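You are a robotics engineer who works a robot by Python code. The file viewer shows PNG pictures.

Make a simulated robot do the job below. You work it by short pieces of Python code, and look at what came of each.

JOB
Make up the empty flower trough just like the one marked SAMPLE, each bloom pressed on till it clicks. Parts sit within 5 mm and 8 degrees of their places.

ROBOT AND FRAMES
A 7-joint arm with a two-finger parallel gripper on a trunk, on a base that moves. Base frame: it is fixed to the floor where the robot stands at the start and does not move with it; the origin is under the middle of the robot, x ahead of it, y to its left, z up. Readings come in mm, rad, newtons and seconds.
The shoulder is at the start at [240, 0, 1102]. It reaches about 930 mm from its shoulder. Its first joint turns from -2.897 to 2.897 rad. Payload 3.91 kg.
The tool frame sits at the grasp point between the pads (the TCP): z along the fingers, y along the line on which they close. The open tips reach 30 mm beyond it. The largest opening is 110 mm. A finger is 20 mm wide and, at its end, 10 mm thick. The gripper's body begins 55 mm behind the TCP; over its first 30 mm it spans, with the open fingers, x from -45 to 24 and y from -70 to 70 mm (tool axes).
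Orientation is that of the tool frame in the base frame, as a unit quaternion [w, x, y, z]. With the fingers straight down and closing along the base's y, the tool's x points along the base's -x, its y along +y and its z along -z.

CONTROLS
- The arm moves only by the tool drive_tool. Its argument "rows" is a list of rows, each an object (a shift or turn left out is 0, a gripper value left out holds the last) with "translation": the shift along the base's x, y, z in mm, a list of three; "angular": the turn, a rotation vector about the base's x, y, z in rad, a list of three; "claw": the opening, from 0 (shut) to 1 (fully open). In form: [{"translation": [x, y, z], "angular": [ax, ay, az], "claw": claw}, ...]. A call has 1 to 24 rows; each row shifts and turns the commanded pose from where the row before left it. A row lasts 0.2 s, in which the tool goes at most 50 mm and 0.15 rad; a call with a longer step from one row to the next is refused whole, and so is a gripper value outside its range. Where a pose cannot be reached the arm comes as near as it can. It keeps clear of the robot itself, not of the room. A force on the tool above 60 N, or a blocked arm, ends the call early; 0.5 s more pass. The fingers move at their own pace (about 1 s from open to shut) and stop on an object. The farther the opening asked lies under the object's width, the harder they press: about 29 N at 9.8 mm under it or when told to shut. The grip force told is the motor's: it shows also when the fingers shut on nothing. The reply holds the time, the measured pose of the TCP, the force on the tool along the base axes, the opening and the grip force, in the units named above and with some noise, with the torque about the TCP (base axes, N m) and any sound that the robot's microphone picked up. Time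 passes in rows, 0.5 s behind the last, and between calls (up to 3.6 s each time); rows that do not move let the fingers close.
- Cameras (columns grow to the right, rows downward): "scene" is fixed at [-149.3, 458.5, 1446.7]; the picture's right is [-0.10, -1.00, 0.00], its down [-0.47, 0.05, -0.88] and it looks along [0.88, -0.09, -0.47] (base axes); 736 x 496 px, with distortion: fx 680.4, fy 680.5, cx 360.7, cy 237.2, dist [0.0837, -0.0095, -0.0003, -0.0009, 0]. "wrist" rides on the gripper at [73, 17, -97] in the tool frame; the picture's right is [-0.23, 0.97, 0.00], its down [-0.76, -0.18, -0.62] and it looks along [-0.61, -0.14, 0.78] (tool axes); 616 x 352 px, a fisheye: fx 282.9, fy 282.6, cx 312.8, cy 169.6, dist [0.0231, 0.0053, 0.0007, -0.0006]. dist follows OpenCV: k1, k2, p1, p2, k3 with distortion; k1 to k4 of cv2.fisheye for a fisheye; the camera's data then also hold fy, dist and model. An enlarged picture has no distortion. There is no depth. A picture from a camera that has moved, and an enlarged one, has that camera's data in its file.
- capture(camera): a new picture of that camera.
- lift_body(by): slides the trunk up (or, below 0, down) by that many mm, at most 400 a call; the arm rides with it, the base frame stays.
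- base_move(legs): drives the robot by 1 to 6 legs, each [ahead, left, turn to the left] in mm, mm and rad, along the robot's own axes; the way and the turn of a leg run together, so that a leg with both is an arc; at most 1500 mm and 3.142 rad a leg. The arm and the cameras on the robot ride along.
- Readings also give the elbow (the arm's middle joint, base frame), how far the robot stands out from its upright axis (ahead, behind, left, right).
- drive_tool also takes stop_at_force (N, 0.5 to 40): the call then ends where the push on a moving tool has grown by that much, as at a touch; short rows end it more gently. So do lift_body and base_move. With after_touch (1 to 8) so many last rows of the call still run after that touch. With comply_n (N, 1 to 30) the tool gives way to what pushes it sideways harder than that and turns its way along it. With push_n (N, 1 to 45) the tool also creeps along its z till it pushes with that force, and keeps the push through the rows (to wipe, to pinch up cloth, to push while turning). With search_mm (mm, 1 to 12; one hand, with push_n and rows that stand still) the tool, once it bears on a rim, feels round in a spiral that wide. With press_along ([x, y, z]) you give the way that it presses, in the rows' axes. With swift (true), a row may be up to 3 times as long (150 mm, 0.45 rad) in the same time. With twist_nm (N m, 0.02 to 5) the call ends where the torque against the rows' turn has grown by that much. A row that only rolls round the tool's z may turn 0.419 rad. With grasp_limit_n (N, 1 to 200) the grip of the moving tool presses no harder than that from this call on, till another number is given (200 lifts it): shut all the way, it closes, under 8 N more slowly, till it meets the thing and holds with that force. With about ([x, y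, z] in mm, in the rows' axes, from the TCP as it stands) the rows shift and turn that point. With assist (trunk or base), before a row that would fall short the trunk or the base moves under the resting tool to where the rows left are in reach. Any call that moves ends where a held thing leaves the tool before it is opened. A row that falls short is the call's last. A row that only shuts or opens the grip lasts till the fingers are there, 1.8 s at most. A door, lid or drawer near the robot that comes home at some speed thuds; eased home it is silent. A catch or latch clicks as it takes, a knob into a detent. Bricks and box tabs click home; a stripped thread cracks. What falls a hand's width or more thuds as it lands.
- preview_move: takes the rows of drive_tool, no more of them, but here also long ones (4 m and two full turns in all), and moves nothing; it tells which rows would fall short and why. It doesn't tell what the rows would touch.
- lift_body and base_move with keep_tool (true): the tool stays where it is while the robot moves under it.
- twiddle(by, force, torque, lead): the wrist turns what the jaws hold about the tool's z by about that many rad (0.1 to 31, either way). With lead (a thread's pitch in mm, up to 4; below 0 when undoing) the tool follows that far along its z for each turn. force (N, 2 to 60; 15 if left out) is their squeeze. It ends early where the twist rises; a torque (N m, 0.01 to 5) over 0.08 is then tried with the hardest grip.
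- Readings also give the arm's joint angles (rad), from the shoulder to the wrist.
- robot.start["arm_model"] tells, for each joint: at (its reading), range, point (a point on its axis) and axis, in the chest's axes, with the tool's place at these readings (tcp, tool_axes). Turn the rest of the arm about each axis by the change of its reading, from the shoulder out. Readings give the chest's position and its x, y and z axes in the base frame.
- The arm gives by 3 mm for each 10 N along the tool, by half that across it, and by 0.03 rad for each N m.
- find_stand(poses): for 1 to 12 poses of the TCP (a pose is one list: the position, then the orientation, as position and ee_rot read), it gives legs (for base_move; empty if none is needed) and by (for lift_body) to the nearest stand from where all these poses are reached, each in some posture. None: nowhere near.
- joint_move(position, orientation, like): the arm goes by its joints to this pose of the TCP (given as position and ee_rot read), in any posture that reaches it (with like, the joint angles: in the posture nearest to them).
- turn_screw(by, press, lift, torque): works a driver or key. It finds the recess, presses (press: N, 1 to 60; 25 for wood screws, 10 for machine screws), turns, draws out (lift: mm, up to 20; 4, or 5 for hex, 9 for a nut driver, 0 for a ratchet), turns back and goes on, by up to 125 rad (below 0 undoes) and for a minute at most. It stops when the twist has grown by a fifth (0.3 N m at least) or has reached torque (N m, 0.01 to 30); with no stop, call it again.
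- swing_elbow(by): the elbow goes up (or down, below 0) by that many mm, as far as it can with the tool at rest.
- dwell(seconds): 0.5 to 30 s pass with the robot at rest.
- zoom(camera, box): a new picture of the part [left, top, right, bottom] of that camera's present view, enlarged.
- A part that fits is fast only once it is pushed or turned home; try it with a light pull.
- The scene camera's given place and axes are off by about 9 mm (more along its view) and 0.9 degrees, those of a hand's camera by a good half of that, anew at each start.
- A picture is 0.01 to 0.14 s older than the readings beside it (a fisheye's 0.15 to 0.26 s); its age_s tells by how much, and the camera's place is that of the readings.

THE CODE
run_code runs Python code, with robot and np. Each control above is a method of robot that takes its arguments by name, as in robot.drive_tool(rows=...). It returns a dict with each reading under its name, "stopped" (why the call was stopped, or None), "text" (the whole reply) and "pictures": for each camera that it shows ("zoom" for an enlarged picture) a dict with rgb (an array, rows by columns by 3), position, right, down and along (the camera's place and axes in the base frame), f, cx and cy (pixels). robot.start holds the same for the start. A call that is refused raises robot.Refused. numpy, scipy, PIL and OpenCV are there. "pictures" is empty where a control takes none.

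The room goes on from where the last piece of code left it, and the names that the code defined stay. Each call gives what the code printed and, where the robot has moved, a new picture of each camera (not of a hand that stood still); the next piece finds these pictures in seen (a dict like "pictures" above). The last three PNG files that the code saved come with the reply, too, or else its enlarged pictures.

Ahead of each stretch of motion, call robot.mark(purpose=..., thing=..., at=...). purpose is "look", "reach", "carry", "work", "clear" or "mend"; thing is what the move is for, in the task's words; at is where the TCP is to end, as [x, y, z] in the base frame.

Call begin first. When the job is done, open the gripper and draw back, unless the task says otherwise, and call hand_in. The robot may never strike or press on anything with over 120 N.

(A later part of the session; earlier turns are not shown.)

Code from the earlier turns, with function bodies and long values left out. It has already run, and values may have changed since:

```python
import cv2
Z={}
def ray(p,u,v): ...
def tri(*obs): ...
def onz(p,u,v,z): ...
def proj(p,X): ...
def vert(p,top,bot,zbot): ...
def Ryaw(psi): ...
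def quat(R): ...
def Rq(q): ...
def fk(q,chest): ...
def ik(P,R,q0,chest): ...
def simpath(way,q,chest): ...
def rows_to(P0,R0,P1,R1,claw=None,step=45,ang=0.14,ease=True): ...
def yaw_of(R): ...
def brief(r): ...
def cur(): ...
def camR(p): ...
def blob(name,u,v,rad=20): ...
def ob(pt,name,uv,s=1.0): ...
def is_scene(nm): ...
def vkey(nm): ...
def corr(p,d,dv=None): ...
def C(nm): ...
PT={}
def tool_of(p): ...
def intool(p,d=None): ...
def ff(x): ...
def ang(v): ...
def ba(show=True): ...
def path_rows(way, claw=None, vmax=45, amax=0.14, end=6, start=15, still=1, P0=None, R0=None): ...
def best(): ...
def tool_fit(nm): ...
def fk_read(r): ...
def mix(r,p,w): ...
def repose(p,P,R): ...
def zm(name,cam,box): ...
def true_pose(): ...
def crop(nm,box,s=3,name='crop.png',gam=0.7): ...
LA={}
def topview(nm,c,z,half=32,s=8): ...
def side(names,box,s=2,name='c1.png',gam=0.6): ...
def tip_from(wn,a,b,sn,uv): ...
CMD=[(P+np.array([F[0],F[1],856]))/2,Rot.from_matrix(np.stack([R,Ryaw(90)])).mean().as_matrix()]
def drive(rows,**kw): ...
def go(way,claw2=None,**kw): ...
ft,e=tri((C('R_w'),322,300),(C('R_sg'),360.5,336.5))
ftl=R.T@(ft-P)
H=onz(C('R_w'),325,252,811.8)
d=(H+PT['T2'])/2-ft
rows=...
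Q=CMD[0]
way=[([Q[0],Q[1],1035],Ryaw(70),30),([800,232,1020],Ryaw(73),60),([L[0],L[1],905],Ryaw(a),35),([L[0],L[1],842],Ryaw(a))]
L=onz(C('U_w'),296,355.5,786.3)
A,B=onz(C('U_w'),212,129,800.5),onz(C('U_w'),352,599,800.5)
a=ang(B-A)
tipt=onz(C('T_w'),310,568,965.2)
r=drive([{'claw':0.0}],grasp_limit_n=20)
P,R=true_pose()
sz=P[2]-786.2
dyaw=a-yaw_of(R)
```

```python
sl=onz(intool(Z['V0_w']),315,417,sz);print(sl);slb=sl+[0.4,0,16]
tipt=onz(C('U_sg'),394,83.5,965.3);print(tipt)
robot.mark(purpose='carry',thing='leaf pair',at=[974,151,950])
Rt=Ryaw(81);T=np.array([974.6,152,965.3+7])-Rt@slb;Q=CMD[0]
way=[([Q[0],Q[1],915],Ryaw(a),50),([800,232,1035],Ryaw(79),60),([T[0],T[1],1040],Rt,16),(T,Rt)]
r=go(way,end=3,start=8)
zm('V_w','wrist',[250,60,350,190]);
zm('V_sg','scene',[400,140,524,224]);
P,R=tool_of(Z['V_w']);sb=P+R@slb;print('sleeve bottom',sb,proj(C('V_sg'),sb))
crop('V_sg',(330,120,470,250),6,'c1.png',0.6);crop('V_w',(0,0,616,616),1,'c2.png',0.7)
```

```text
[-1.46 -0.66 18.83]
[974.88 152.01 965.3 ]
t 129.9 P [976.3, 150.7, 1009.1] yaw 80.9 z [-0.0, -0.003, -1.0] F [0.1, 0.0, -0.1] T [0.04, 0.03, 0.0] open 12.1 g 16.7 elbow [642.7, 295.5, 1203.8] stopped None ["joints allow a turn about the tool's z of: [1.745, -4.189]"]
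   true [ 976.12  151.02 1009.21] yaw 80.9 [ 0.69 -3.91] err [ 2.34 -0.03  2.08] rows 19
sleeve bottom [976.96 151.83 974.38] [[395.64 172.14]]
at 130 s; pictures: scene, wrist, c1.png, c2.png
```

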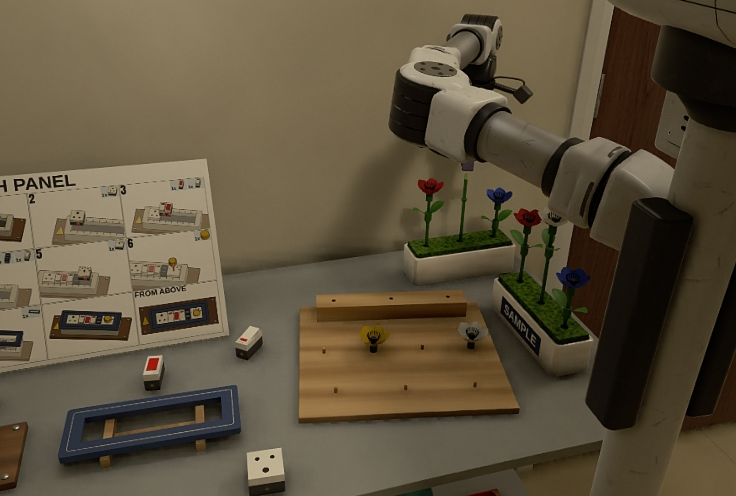

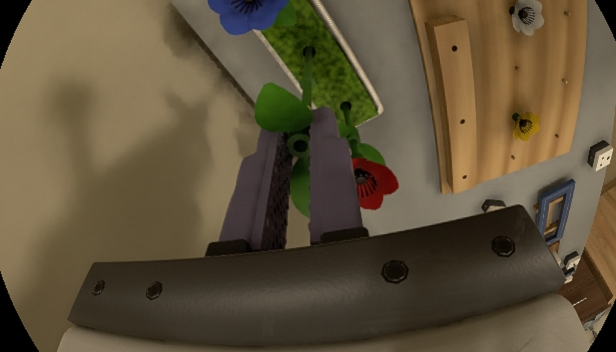

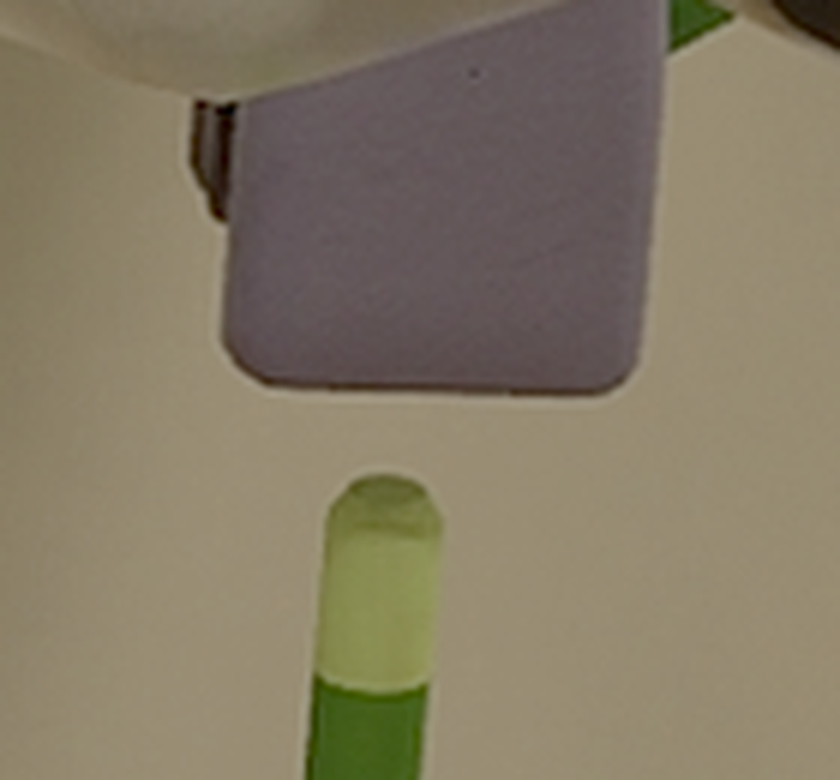

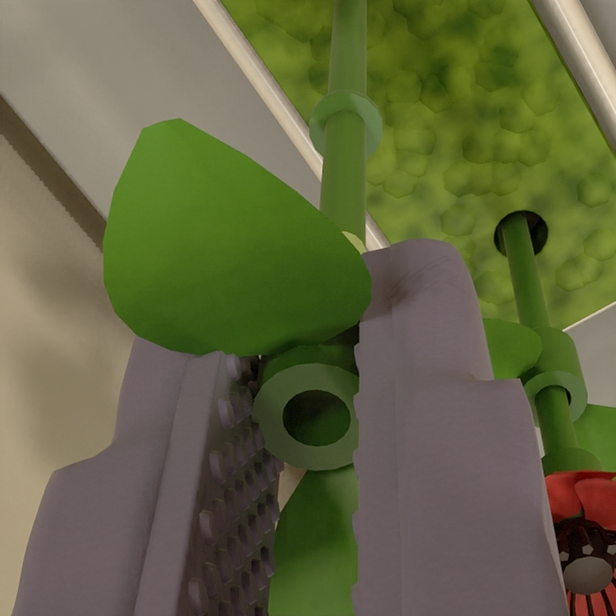

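```python
print('collar',tri((C('V_w'),346,127),(C('U_sg'),381,230.5)))
tip=tip_from('V_w',(349.5,10),(343,215),'V_sg',(394.3,202));print('tip',tip)
print(proj(C('V_sg'),[P+R@np.array([0,b,z]) for b,z in ((6.2,30),(11,27),(16,30))]),'seen mid',330+(223+640)/12)
print(proj(C('V_w'),[tip-[0,0,10]]))
print(tip-sb)
```

```text
collar (array([974.49, 152.17, 915.36]), [0.04, 0.04])
tip [974.52 152.11 965.45]
[[402.03 166.27]
 [404.   163.2 ]
 [404.51 178.66]] seen mid 401.9166666666667
[[341.84 250.36]]
[-2.44  0.28 -8.92]
at 130 s; pictures: none, as the robot has not moved
```

```python
r=drive([{'translation':[-1.9,0,-3.5]},{'translation':[-0.8,0,-2.5]},{}])
zm('W_w','wrist',[250,60,350,190]);zm('W_sg','scene',[400,140,524,224]);
P,R=tool_of(Z['W_w']);sb=P+R@slb;print('sleeve bottom',sb,proj(C('W_sg'),[sb,P+R@np.array([0,11,30])]))
print(proj(C('W_w'),[[sb[0],sb[1],915.4],[sb[0],sb[1],945]]))
crop('W_sg',(330,120,470,250),6,'c1.png',0.6);crop('W_w',(0,0,616,616),1,'c2.png',0.7)
```

```text
t 130.6 P [971.8, 151.9, 1002.5] yaw 80.9 z [0.002, -0.006, -1.0] F [0.2, 0.0, 0.4] T [-0.03, 0.01, -0.01] open 12.1 g 16.9 elbow [643.3, 300.4, 1202.1] stopped None ["joints allow a turn about the tool's z of: [1.745, -4.189]"]
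sleeve bottom [973.15 151.99 967.43] [[396.22 197.8 ]
 [403.84 198.23]]
[[328.8  150.61]
 [323.42 242.93]]
at 131 s; pictures: scene, wrist, c1.png, c2.png
```

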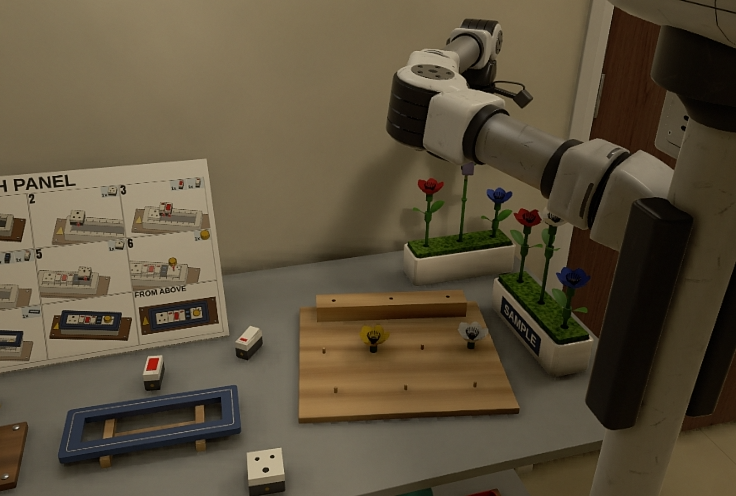

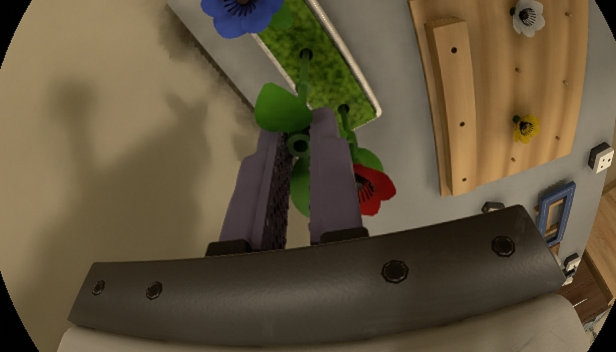

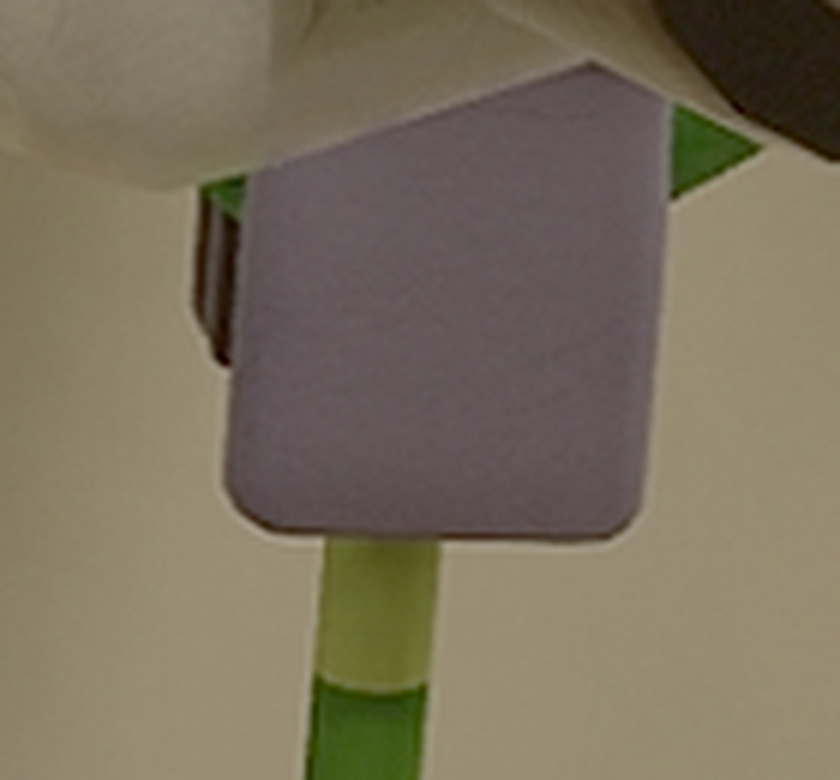

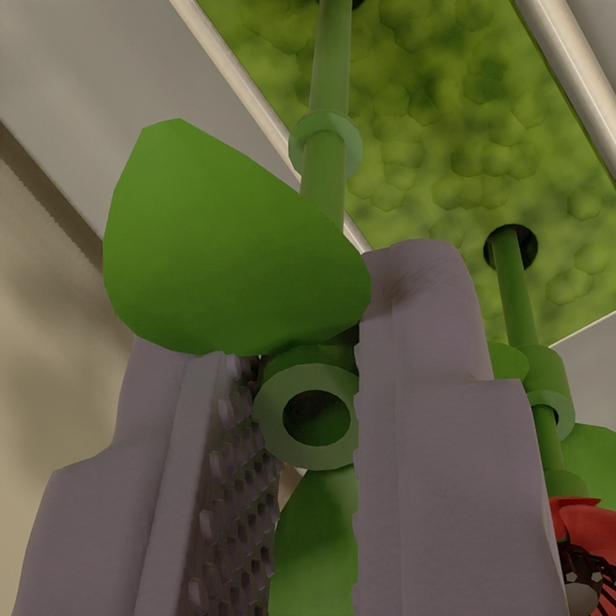

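```python
rows=[{'translation':[0.2,0,-3]},{'translation':[0.1,0,-4]}]+[{'translation':[0,0,-5]}]*8+[{'translation':[0,0,-3]},{'translation':[0,0,-1.5]},{'translation':[0,0,-1]},{}]
r=drive(rows,stop_at_force=4)
P,R=true_pose();print(P,R[:2,2]*1000,'sleeve bottom',P+R@slb)
zm('X_w','wrist',[240,60,360,220]);zm('X_sg','scene',[400,160,524,244]);
```

```text
t 134.1 P [972.3, 152.4, 950.1] yaw 80.9 z [0.002, -0.006, -1.0] F [-0.3, -0.7, 0.9] T [0.0, 0.0, -0.01] open 12.1 g 17.6 elbow [642.0, 300.1, 1174.9] stopped stopped in row 14: the force on the tool changed by as much as was asked; the commanded pose now lies on the row's line, as far along as the tool got ["joints allow a turn about the tool's z of: [1.745, -4.189]", "stopped in row 14: the force on the tool changed by as much as was asked; the commanded pose now lies on the row's line, as far along as the tool got"]
[973.16 151.86 950.66] [ 0.42 -5.17] sleeve bottom [974.   152.62 915.82]
at 134 s; pictures: scene, wrist, 346_zoom.png, 347_zoom.png
```

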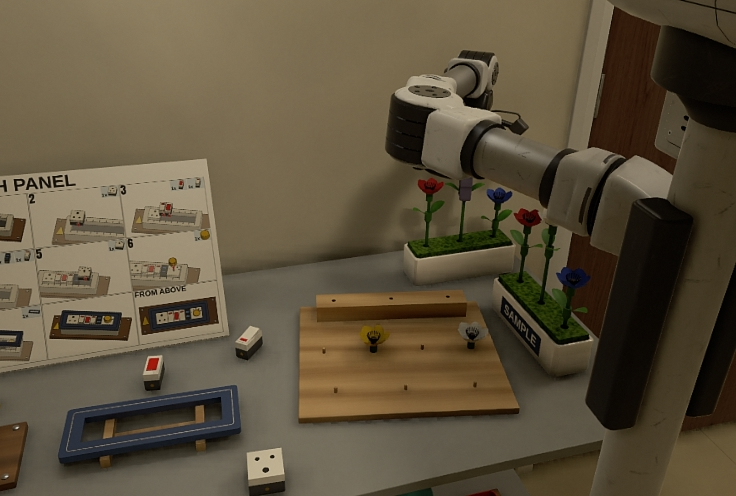

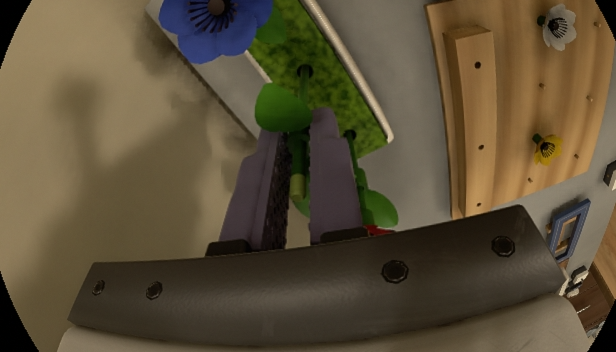

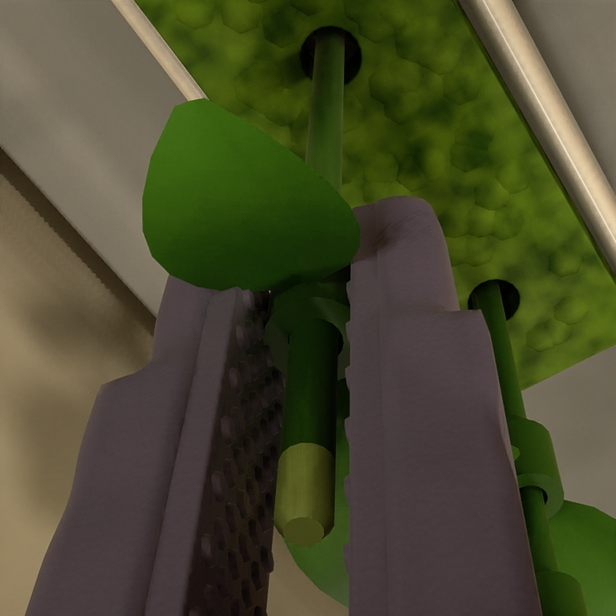

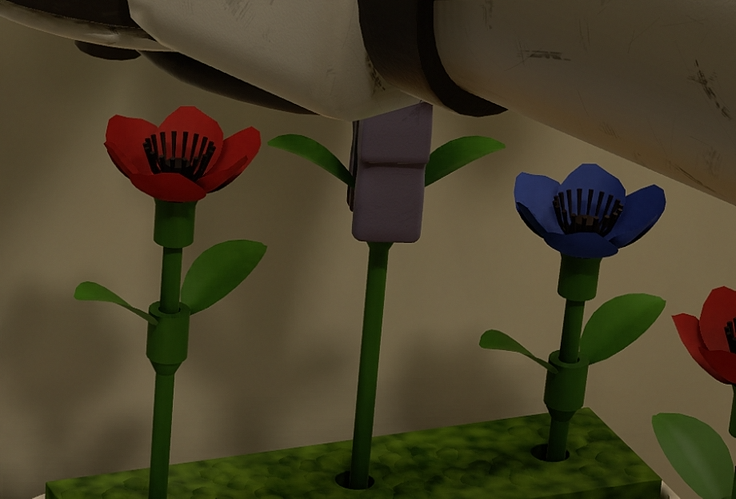

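```python
robot.mark(purpose='clear',thing='leaf pair',at=[973,152,1015])
r=drive([{'claw':0.25}])
zm('Y_w','wrist',[240,60,360,235]);
F=PT['Fw'];Q=CMD[0]
robot.mark(purpose='reach',thing='white bloom',at=[F[0],F[1],808])
way=[([Q[0],Q[1],1035],Ryaw(81),28),([F[0],F[1],1035],Ryaw(30),50),([F[0],F[1],856],Ryaw(30))]
t=robot.preview_move(rows=path_rows(way+[([F[0],F[1],808],Ryaw(30))],P0=CMD[0],R0=CMD[1]))['text'];print(t);assert t.startswith('every')
r=go(way,claw=0.25,claw2=(6,0.62),end=4,start=12)
zm('Z_w','wrist',[230,35,380,185]);
print(proj(C('Z_w'),F))
```

```text
t 134.6 P [973.7, 151.7, 949.9] yaw 80.9 z [-0.0, -0.006, -1.0] F [0.4, 0.3, 0.0] T [0.01, 0.04, 0.0] open 26.9 g 0.1 elbow [645.3, 300.3, 1175.2] stopped None ['mean force: [-0.33, 0.05, 0.48]', "joints allow a turn about the tool's z of: [1.745, -4.189]"]
every row is in reach
t 138.2 P [718.1, 189.7, 854.1] yaw 29.9 z [0.0, 0.0, -1.0] F [0.9, 0.1, 0.0] T [0.01, -0.02, 0.0] open 68.4 g 0.1 elbow [448.8, 425.0, 1126.7] stopped None ["joints allow a turn about the tool's z of: [1.222, -5.061]"]
   true [717.32 189.83 853.82] yaw 30.0 [0.95 0.24] err [ 1.37 -0.16 -2.18] rows 17
[[308.56 305.13]]
at 138 s; pictures: scene, wrist, 351_zoom.png, 356_zoom.png
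```

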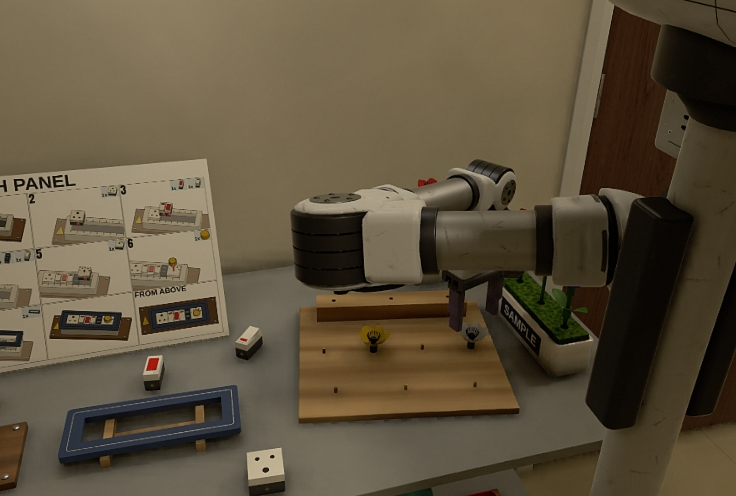

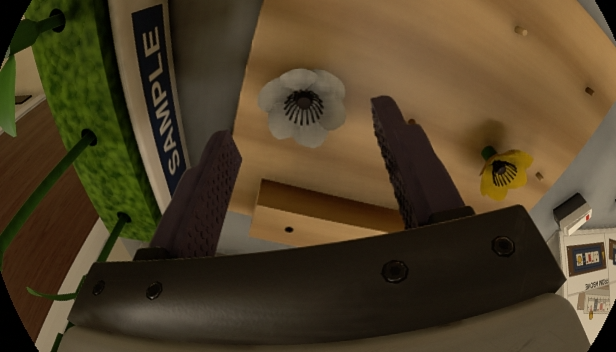

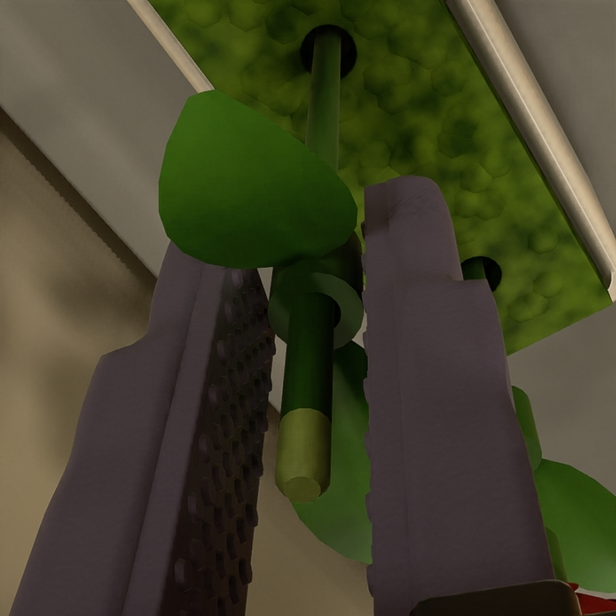

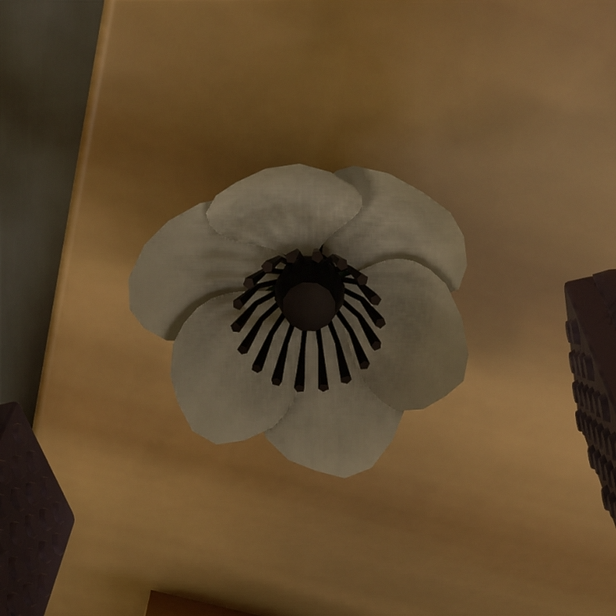

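```python
B=onz(C('Z_w'),309,306.5,796.3);print(B)
tipt=onz(C('Y_w'),302,488,965.3);print('tip',tipt)
r=go([([B[0]-0.5,B[1]+0.5,809],Ryaw(30))],vmax=20,end=4,still=0)
r=drive([{'claw':0.0}],grasp_limit_n=15)
assert 45<r['opening']<52
P,R=true_pose();bz=P[2]-796.3;print(P,R[:2,2]*1000)
zm('aa_w','wrist',[220,65,380,225]);
```

```text
[716.01 190.08 796.3 ]
tip [974.18 152.42 965.3 ]
t 139.5 P [717.0, 190.8, 807.4] yaw 29.9 z [0.0, 0.0, -1.0] F [0.2, 0.6, 0.7] T [0.0, 0.02, 0.04] open 68.4 g 0.1 elbow [450.5, 419.0, 1098.9] stopped None ["joints allow a turn about the tool's z of: [1.222, -5.236]"]
   true [716.22 191.4  806.87] yaw 30.0 [0.26 0.38] err [ 0.71  0.82 -2.13] rows 5
t 141.1 P [717.4, 191.2, 807.8] yaw 29.9 z [0.001, -0.002, -1.0] F [0.4, 0.5, 0.9] T [0.0, -0.02, -0.01] open 48.1 g 14.2 elbow [450.5, 419.0, 1098.9] stopped None ['mean force: [0.19, -0.24, 0.23]', "joints allow a turn about the tool's z of: [1.222, -5.236]"]
[716.78 191.1  807.46] [ 1.83 -2.26]
at 141 s; pictures: scene, wrist, 364_zoom.png
```

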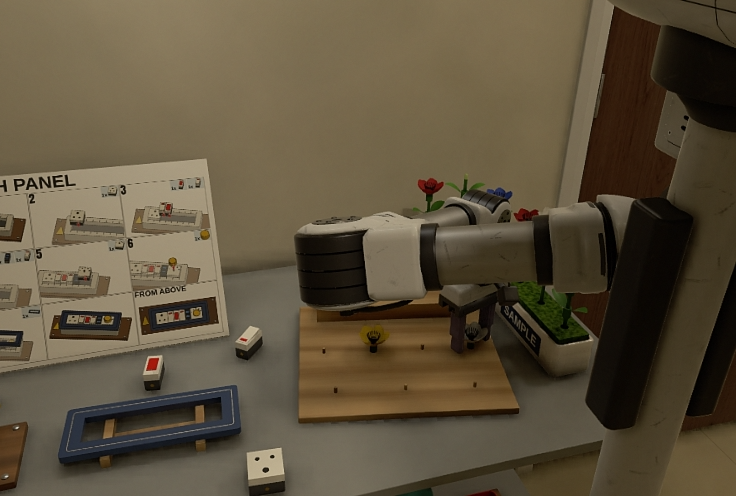

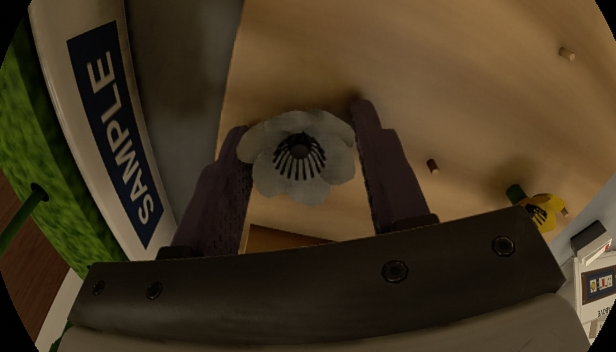

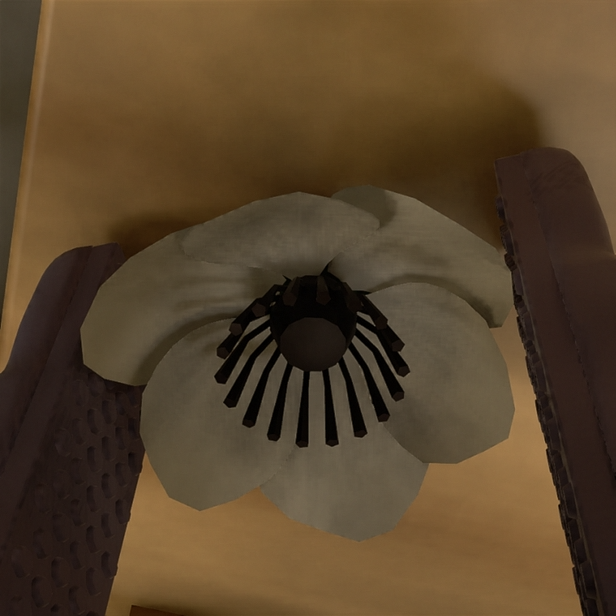

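```python
bl=onz(intool(Z['aa_w']),313,344,bz);blb=bl+[0.3,0,26.1];print(bl)
robot.mark(purpose='carry',thing='white bloom',at=[974.4,152.6,992])
Rt=Ryaw(40);T=np.array([974.3,152.4,965.3+8])-Rt@blb;Q=CMD[0]
way=[([Q[0],Q[1],1045],Ryaw(30),45),([T[0],T[1],1045],Rt,17),(T,Rt)]
r=go(way,end=3,start=7)
zm('bb_w','wrist',[220,65,380,225]);zm('bb_w2','wrist',[265,35,345,115]);
zm('bb_sg','scene',[400,140,524,224]);
P,R=tool_of(Z['bb_w']);sb=P+R@blb;print('socket',sb,proj(C('bb_sg'),sb))
```

```text
[ 0.45 -0.29 11.16]
t 144.9 P [975.1, 153.3, 1011.3] yaw 40.1 z [0.001, -0.004, -1.0] F [0.4, 0.2, -0.1] T [0.0, -0.02, 0.0] open 48.0 g 13.6 elbow [645.3, 299.4, 1202.7] stopped None ["joints allow a turn about the tool's z of: [1.047, -5.061]"]
   true [ 974.8   153.65 1011.54] yaw 40.1 [ 1.8  -2.27] err [0.11 0.54 0.98] rows 18
socket [974.48 152.86 974.28] [[394.24 175.65]]
at 145 s; pictures: scene, wrist, 369_zoom.png, 370_zoom.png, 371_zoom.png
```

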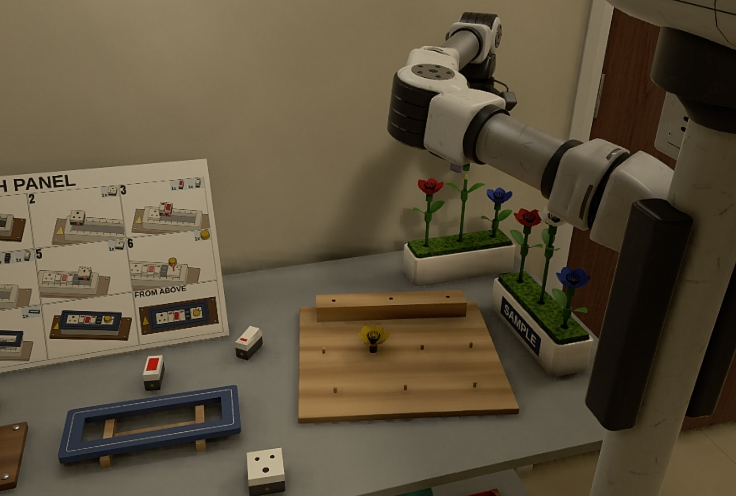

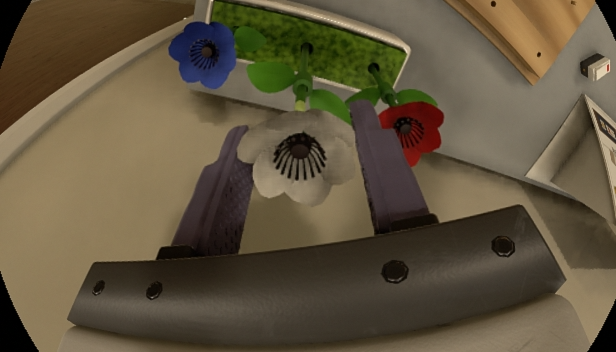

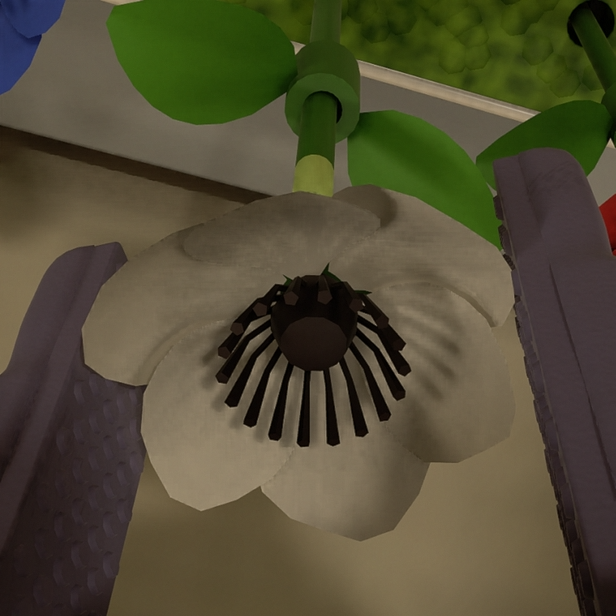

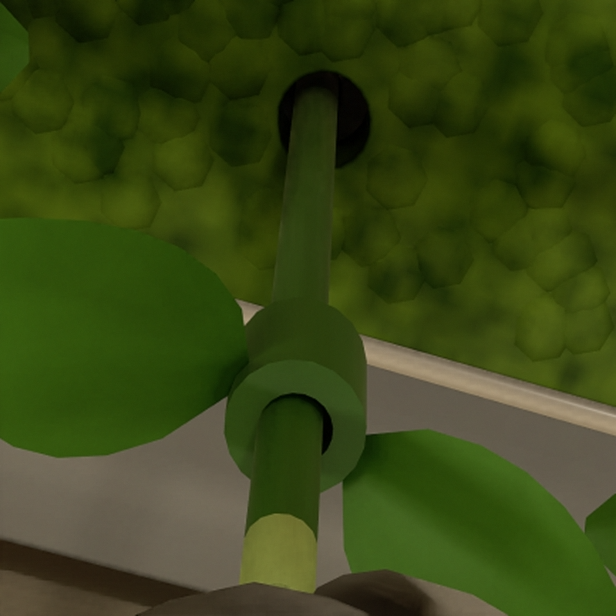

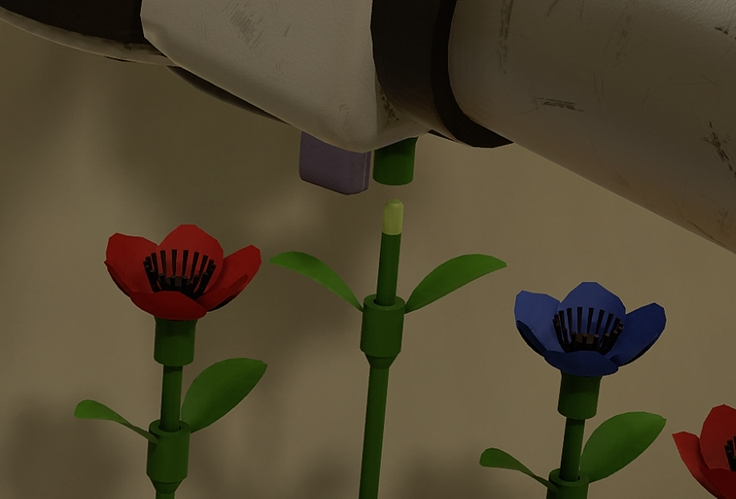

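```python
ring,e=tri((C('bb_w2'),281,546),(C('bb_sg'),391.7,231));print('ring',ring,e,onz(C('bb_w2'),281,546,955.4),onz(C('bb_sg'),391.7,231,955.4))
print('tip',onz(C('bb_sg'),394.3,202,965.4),'socket scene',onz(C('bb_sg'),393,177,sb[2]))
print('hole',onz(C('bb_w2'),324,120,825.7),PT['N2'])
print('leaf',ang(onz(C('bb_sg'),269,263,945.3)-onz(C('bb_sg'),506,265,945.3)),ang(ring-onz(C('bb_w'),109,15,945.3)))
crop('bb_sg',(330,120,470,250),6,'c1.png',0.6)
```

```text
ring [974.68 151.9  955.55] [0.2, 0.2] [974.64 151.74 955.4 ] [975.25 151.94 955.4 ]
tip [974.65 152.07 965.4 ] socket scene [973.45 153.49 974.28]
hole [974.14 153.3  825.7 ] [974.56 153.83 825.65]
leaf 83.99809146874279 83.05924126717122
at 145 s; pictures: c1.png
```

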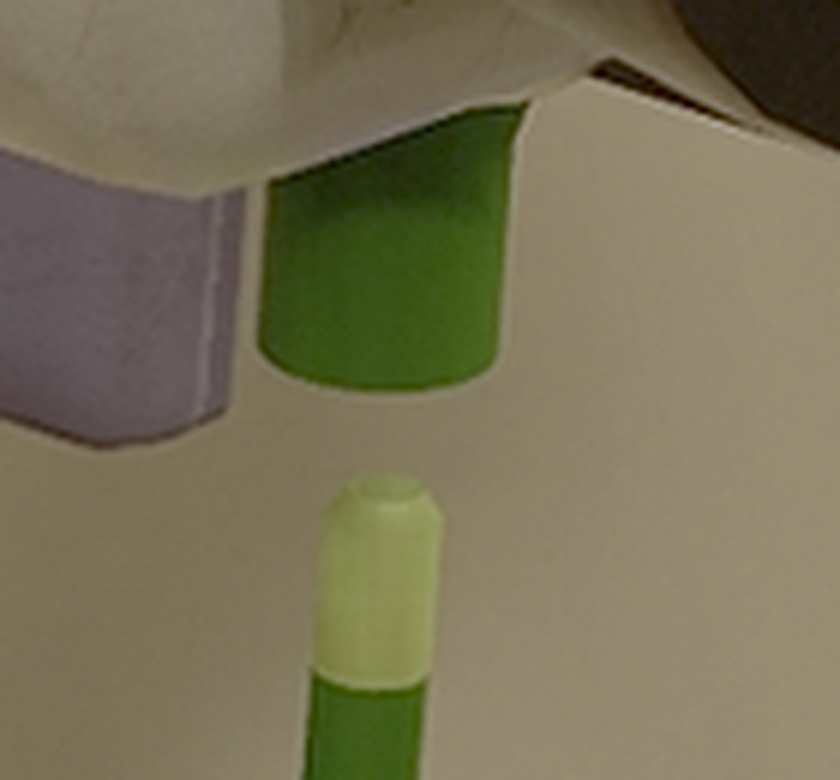

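```python
robot.mark(purpose='work',thing='white bloom',at=[975,152.5,992])
rows=[{'translation':[0.2,-1.0,-3]},{'translation':[0,0,-4]},{'translation':[0,0,-3]}]+[{'translation':[0,0,-2]}]*5+[{'translation':[0,0,-1.5]},{}]
r=drive(rows,stop_at_force=7)
P,R=true_pose();print(P,R[:2,2]*1000,'socket',P+R@blb)
zm('cc_w','wrist',[220,40,380,225]);zm('y0','scene',[420,160,505,250]);
```

```text
t 147.6 P [976.3, 153.6, 994.3] yaw 40.1 z [-0.001, 0.002, -1.0] F [-0.8, 1.9, 2.7] T [0.11, 0.1, 0.0] open 48.0 g 13.5 elbow [642.9, 297.3, 1193.9] stopped stopped in row 10: the force on the tool changed by as much as was asked; the commanded pose now lies on the row's line, as far along as the tool got ["joints allow a turn about the tool's z of: [1.047, -4.887]", 'heard: snap', "stopped in row 10: the force on the tool changed by as much as was asked; the commanded pose now lies on the row's line, as far along as the tool got"]
[975.06 153.08 993.21] [-2.19  0.46] socket [974.6  152.39 955.95]
at 148 s; pictures: scene, wrist, 376_zoom.png, 377_zoom.png
```

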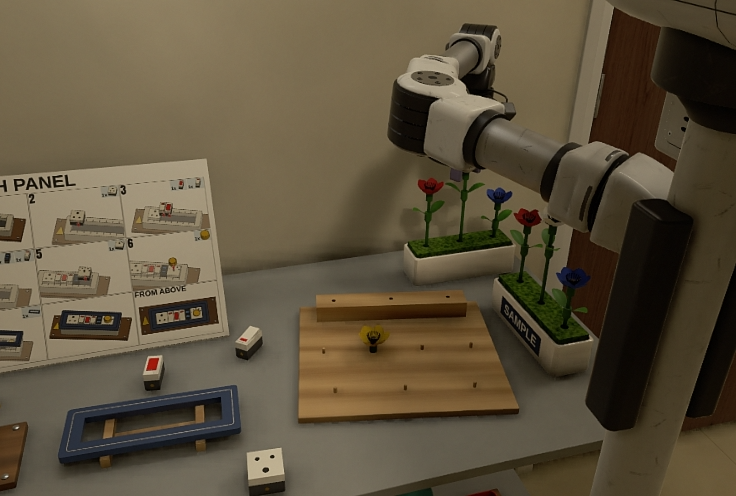

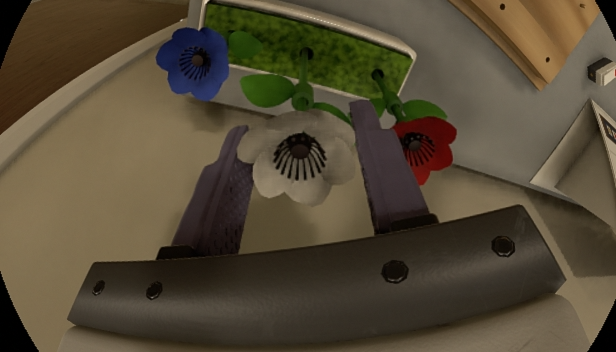

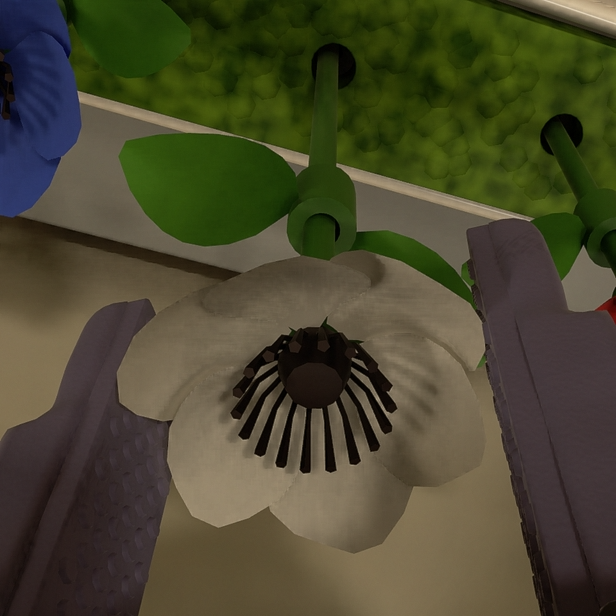

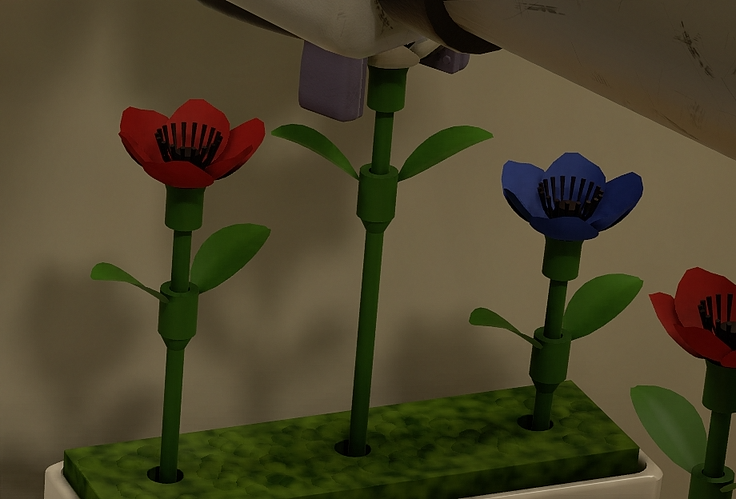

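```python
print('mat level',tri((C('cc_w'),327,63),(C('y0'),356.5,449)),'sleeve top',tri((C('cc_w'),320,229),(C('y0'),380.5,170)))
r=drive([{'translation':[0,0.2,2.5]},{'translation':[0,0,2]},{}],stop_at_force=4)
P,R=true_pose();print(P,R[:2,2]*1000,'socket',P+R@blb)
zm('dd_w','wrist',[220,40,380,225]);zm('y1','scene',[420,160,505,250]);
side(['y0','y1'],(260,30,510,470));crop('dd_w',(0,0,616,616),1,'c2.png',0.7)
```

```text
mat level (array([974.54, 151.91, 825.22]), [0.4, 0.4]) sleeve top (array([974.84, 152.28, 931.79]), [0.02, 0.02])
t 148.3 P [973.8, 152.7, 997.5] yaw 40.1 z [-0.001, 0.002, -1.0] F [0.8, -0.3, -0.9] T [0.15, 0.09, -0.01] open 48.0 g 14.0 elbow [643.0, 299.9, 1194.6] stopped None ["joints allow a turn about the tool's z of: [1.047, -5.061]"]
[974.49 153.16 996.85] [-0.38  2.06] socket [974.09 152.54 959.59]
at 148 s; pictures: scene, wrist, c1.png, c2.png
```

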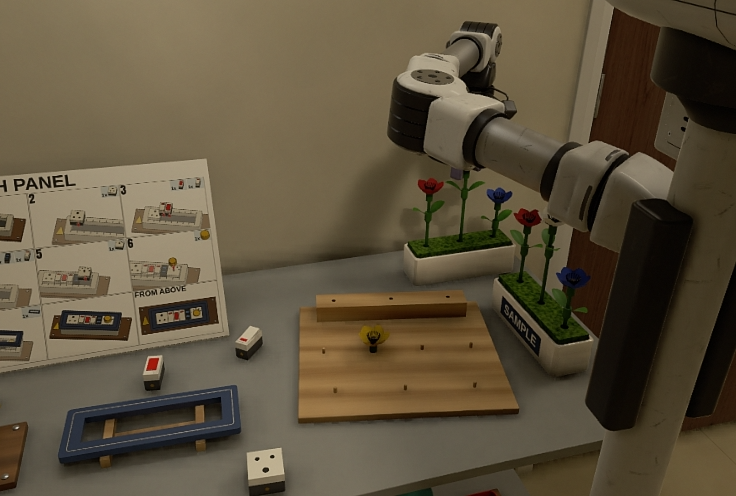

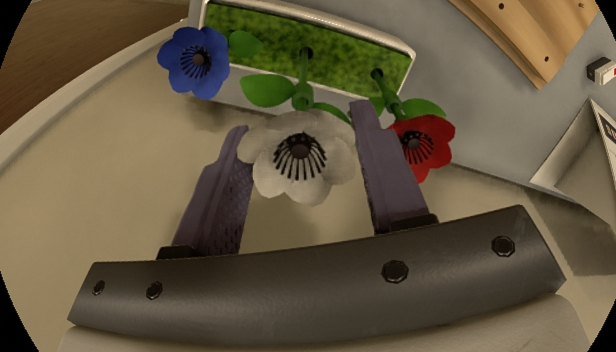

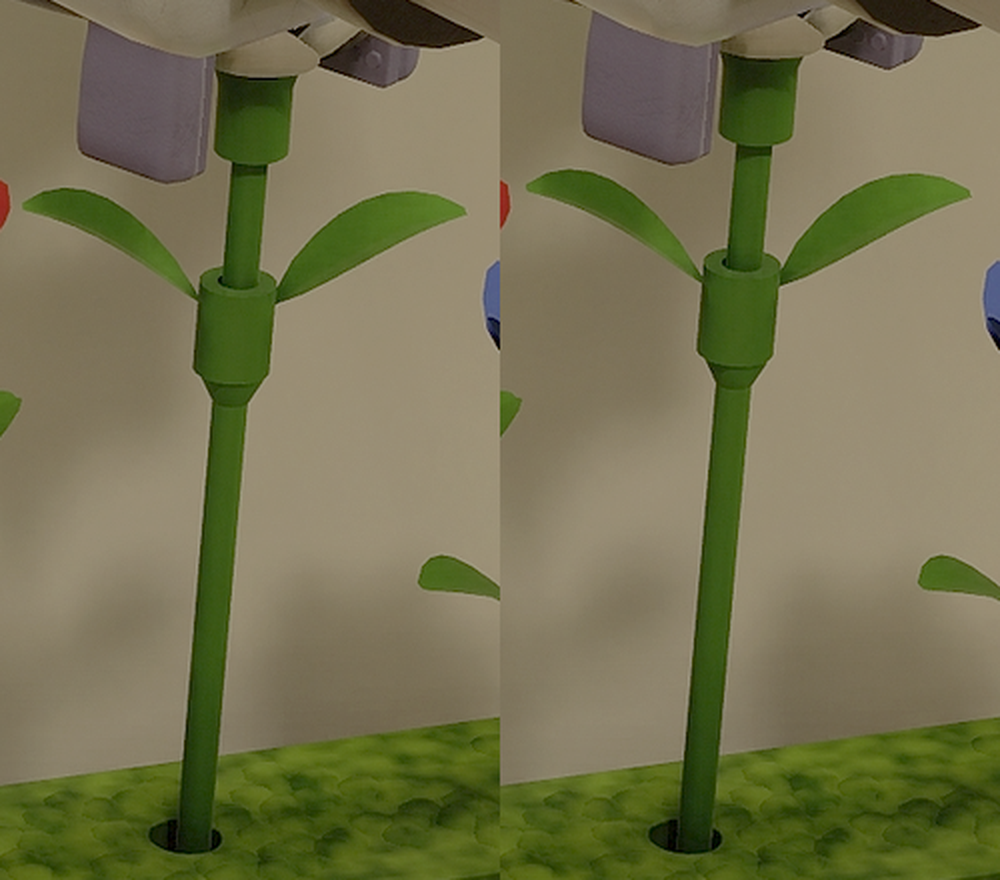

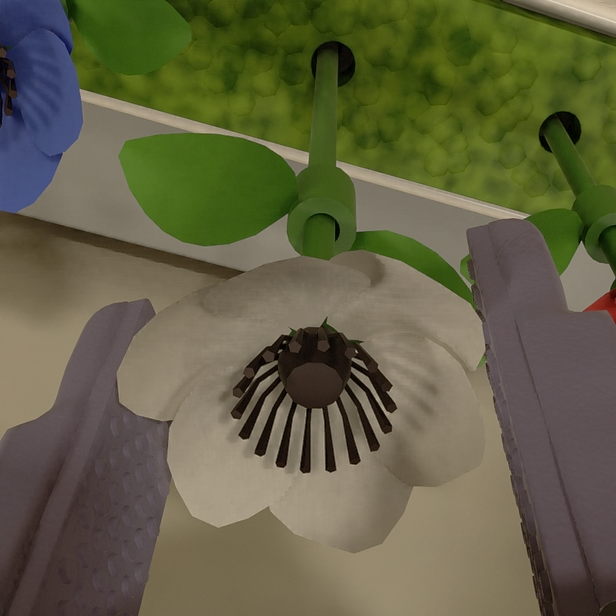

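```python
r=drive([{'translation':[0,-0.2,-2.8]},{'translation':[0,0,-1]},{},{'claw':0.62},{}])
Q=CMD[0]
robot.mark(purpose='clear',thing='white bloom',at=[900,140,1090])
r=go([([Q[0],Q[1],1075],Ryaw(40),22),([900,140,1090],Ryaw(25))],claw=0.62,claw2=(4,1.0),end=4,start=12,vmax=35)
zm('ee_w','wrist',[200,75,410,235]);
zm('ee_sg','scene',[395,150,530,290]);
```

```text
t 149.8 P [976.4, 150.7, 995.3] yaw 40.1 z [-0.001, 0.002, -1.0] F [0.7, -0.4, -0.6] T [-0.02, -0.03, 0.0] open 68.3 g 0.0 elbow [646.3, 298.6, 1192.3] stopped None ['mean force: [0.03, 0.17, -0.28]', "joints allow a turn about the tool's z of: [1.047, -4.887]"]
t 151.8 P [900.8, 140.4, 1090.3] yaw 25.0 z [0.004, -0.001, -1.0] F [0.4, -0.2, 0.3] T [0.01, 0.01, 0.01] open 109.9 g 0.2 elbow [599.1, 336.2, 1240.0] stopped None ["joints allow a turn about the tool's z of: [0.873, -5.061]"]
   true [ 900.7   139.49 1089.99] yaw 24.9 [ 5.29 -1.61] err [ 0.7  -0.51 -0.01] rows 9
at 152 s; pictures: scene, wrist, 390_zoom.png, 391_zoom.png
```

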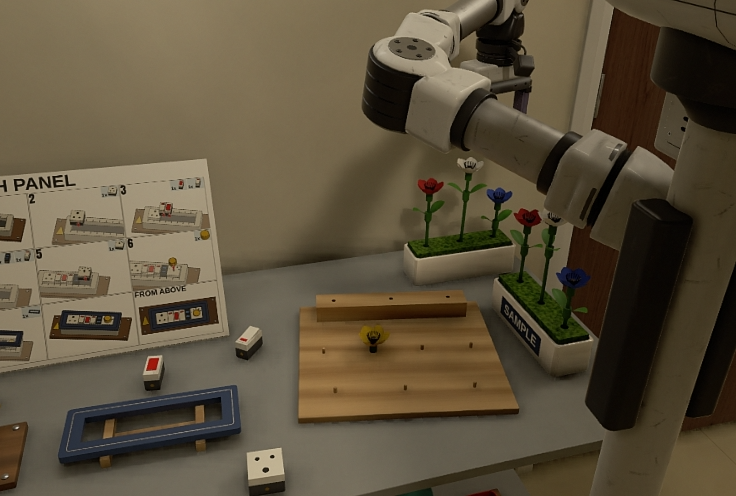

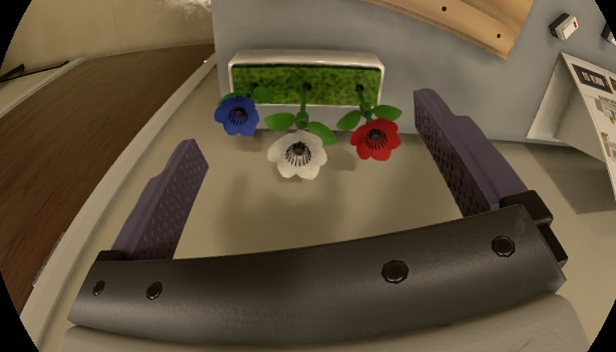

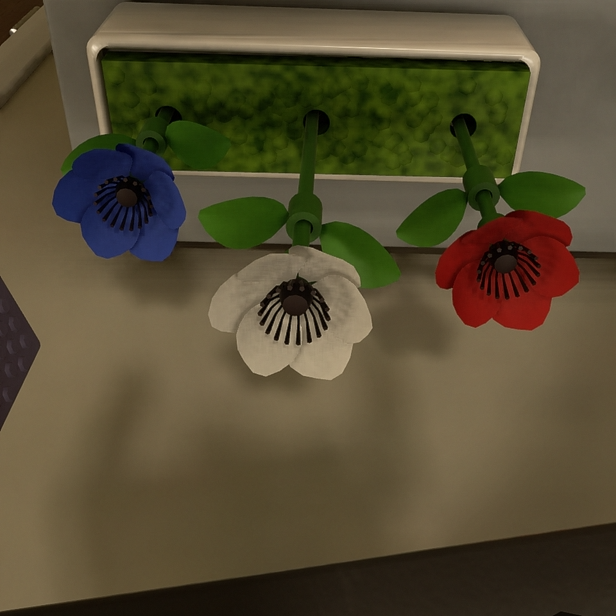

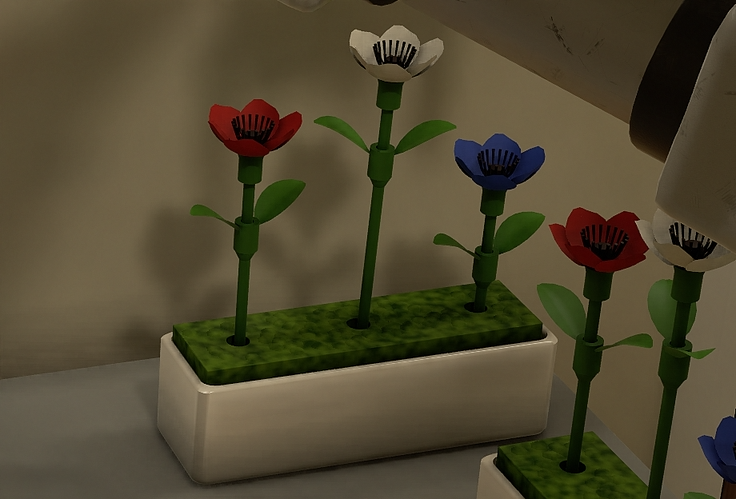

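```python
zm('ff0','scene',[410,150,520,225])
r=robot.dwell(seconds=2);last=r
zm('ff_w','wrist',[210,60,410,200]);
zm('ff_ww','wrist',[255,80,345,190]);
zm('ff_sg','scene',[410,150,520,225])
print(np.abs(cv2.GaussianBlur(Z['ff0']['rgb'].astype(float)-Z['ff_sg']['rgb'],(0,0),2)).max())
nom=[np.r_[PT[k][:2],z] for k,z in (('T1',946.4),('T2',981.4),('T3',911.5),('T1',896.3),('T2',931.2),('T3',861))]
print(proj(C('ff_sg'),nom),proj(C('ff_w'),nom),proj(C('ff_ww'),nom))
```

```text
15.694766721392401
[[135.06 250.38]
 [380.25 106.1 ]
 [586.2  309.26]
 [125.26 414.46]
 [365.83 273.12]
 [568.51 467.15]] [[498.37 341.9 ]
 [291.38 399.65]
 [108.02 285.39]
 [475.2  272.88]
 [294.51 315.56]
 [132.14 227.67]] [[726.55 331.4 ]
 [331.08 441.73]
 [-19.26 223.42]
 [682.29 199.53]
 [337.06 281.06]
 [ 26.83 113.15]]
at 154 s; pictures: scene, wrist, 395_zoom.png, 396_zoom.png, 397_zoom.png
```

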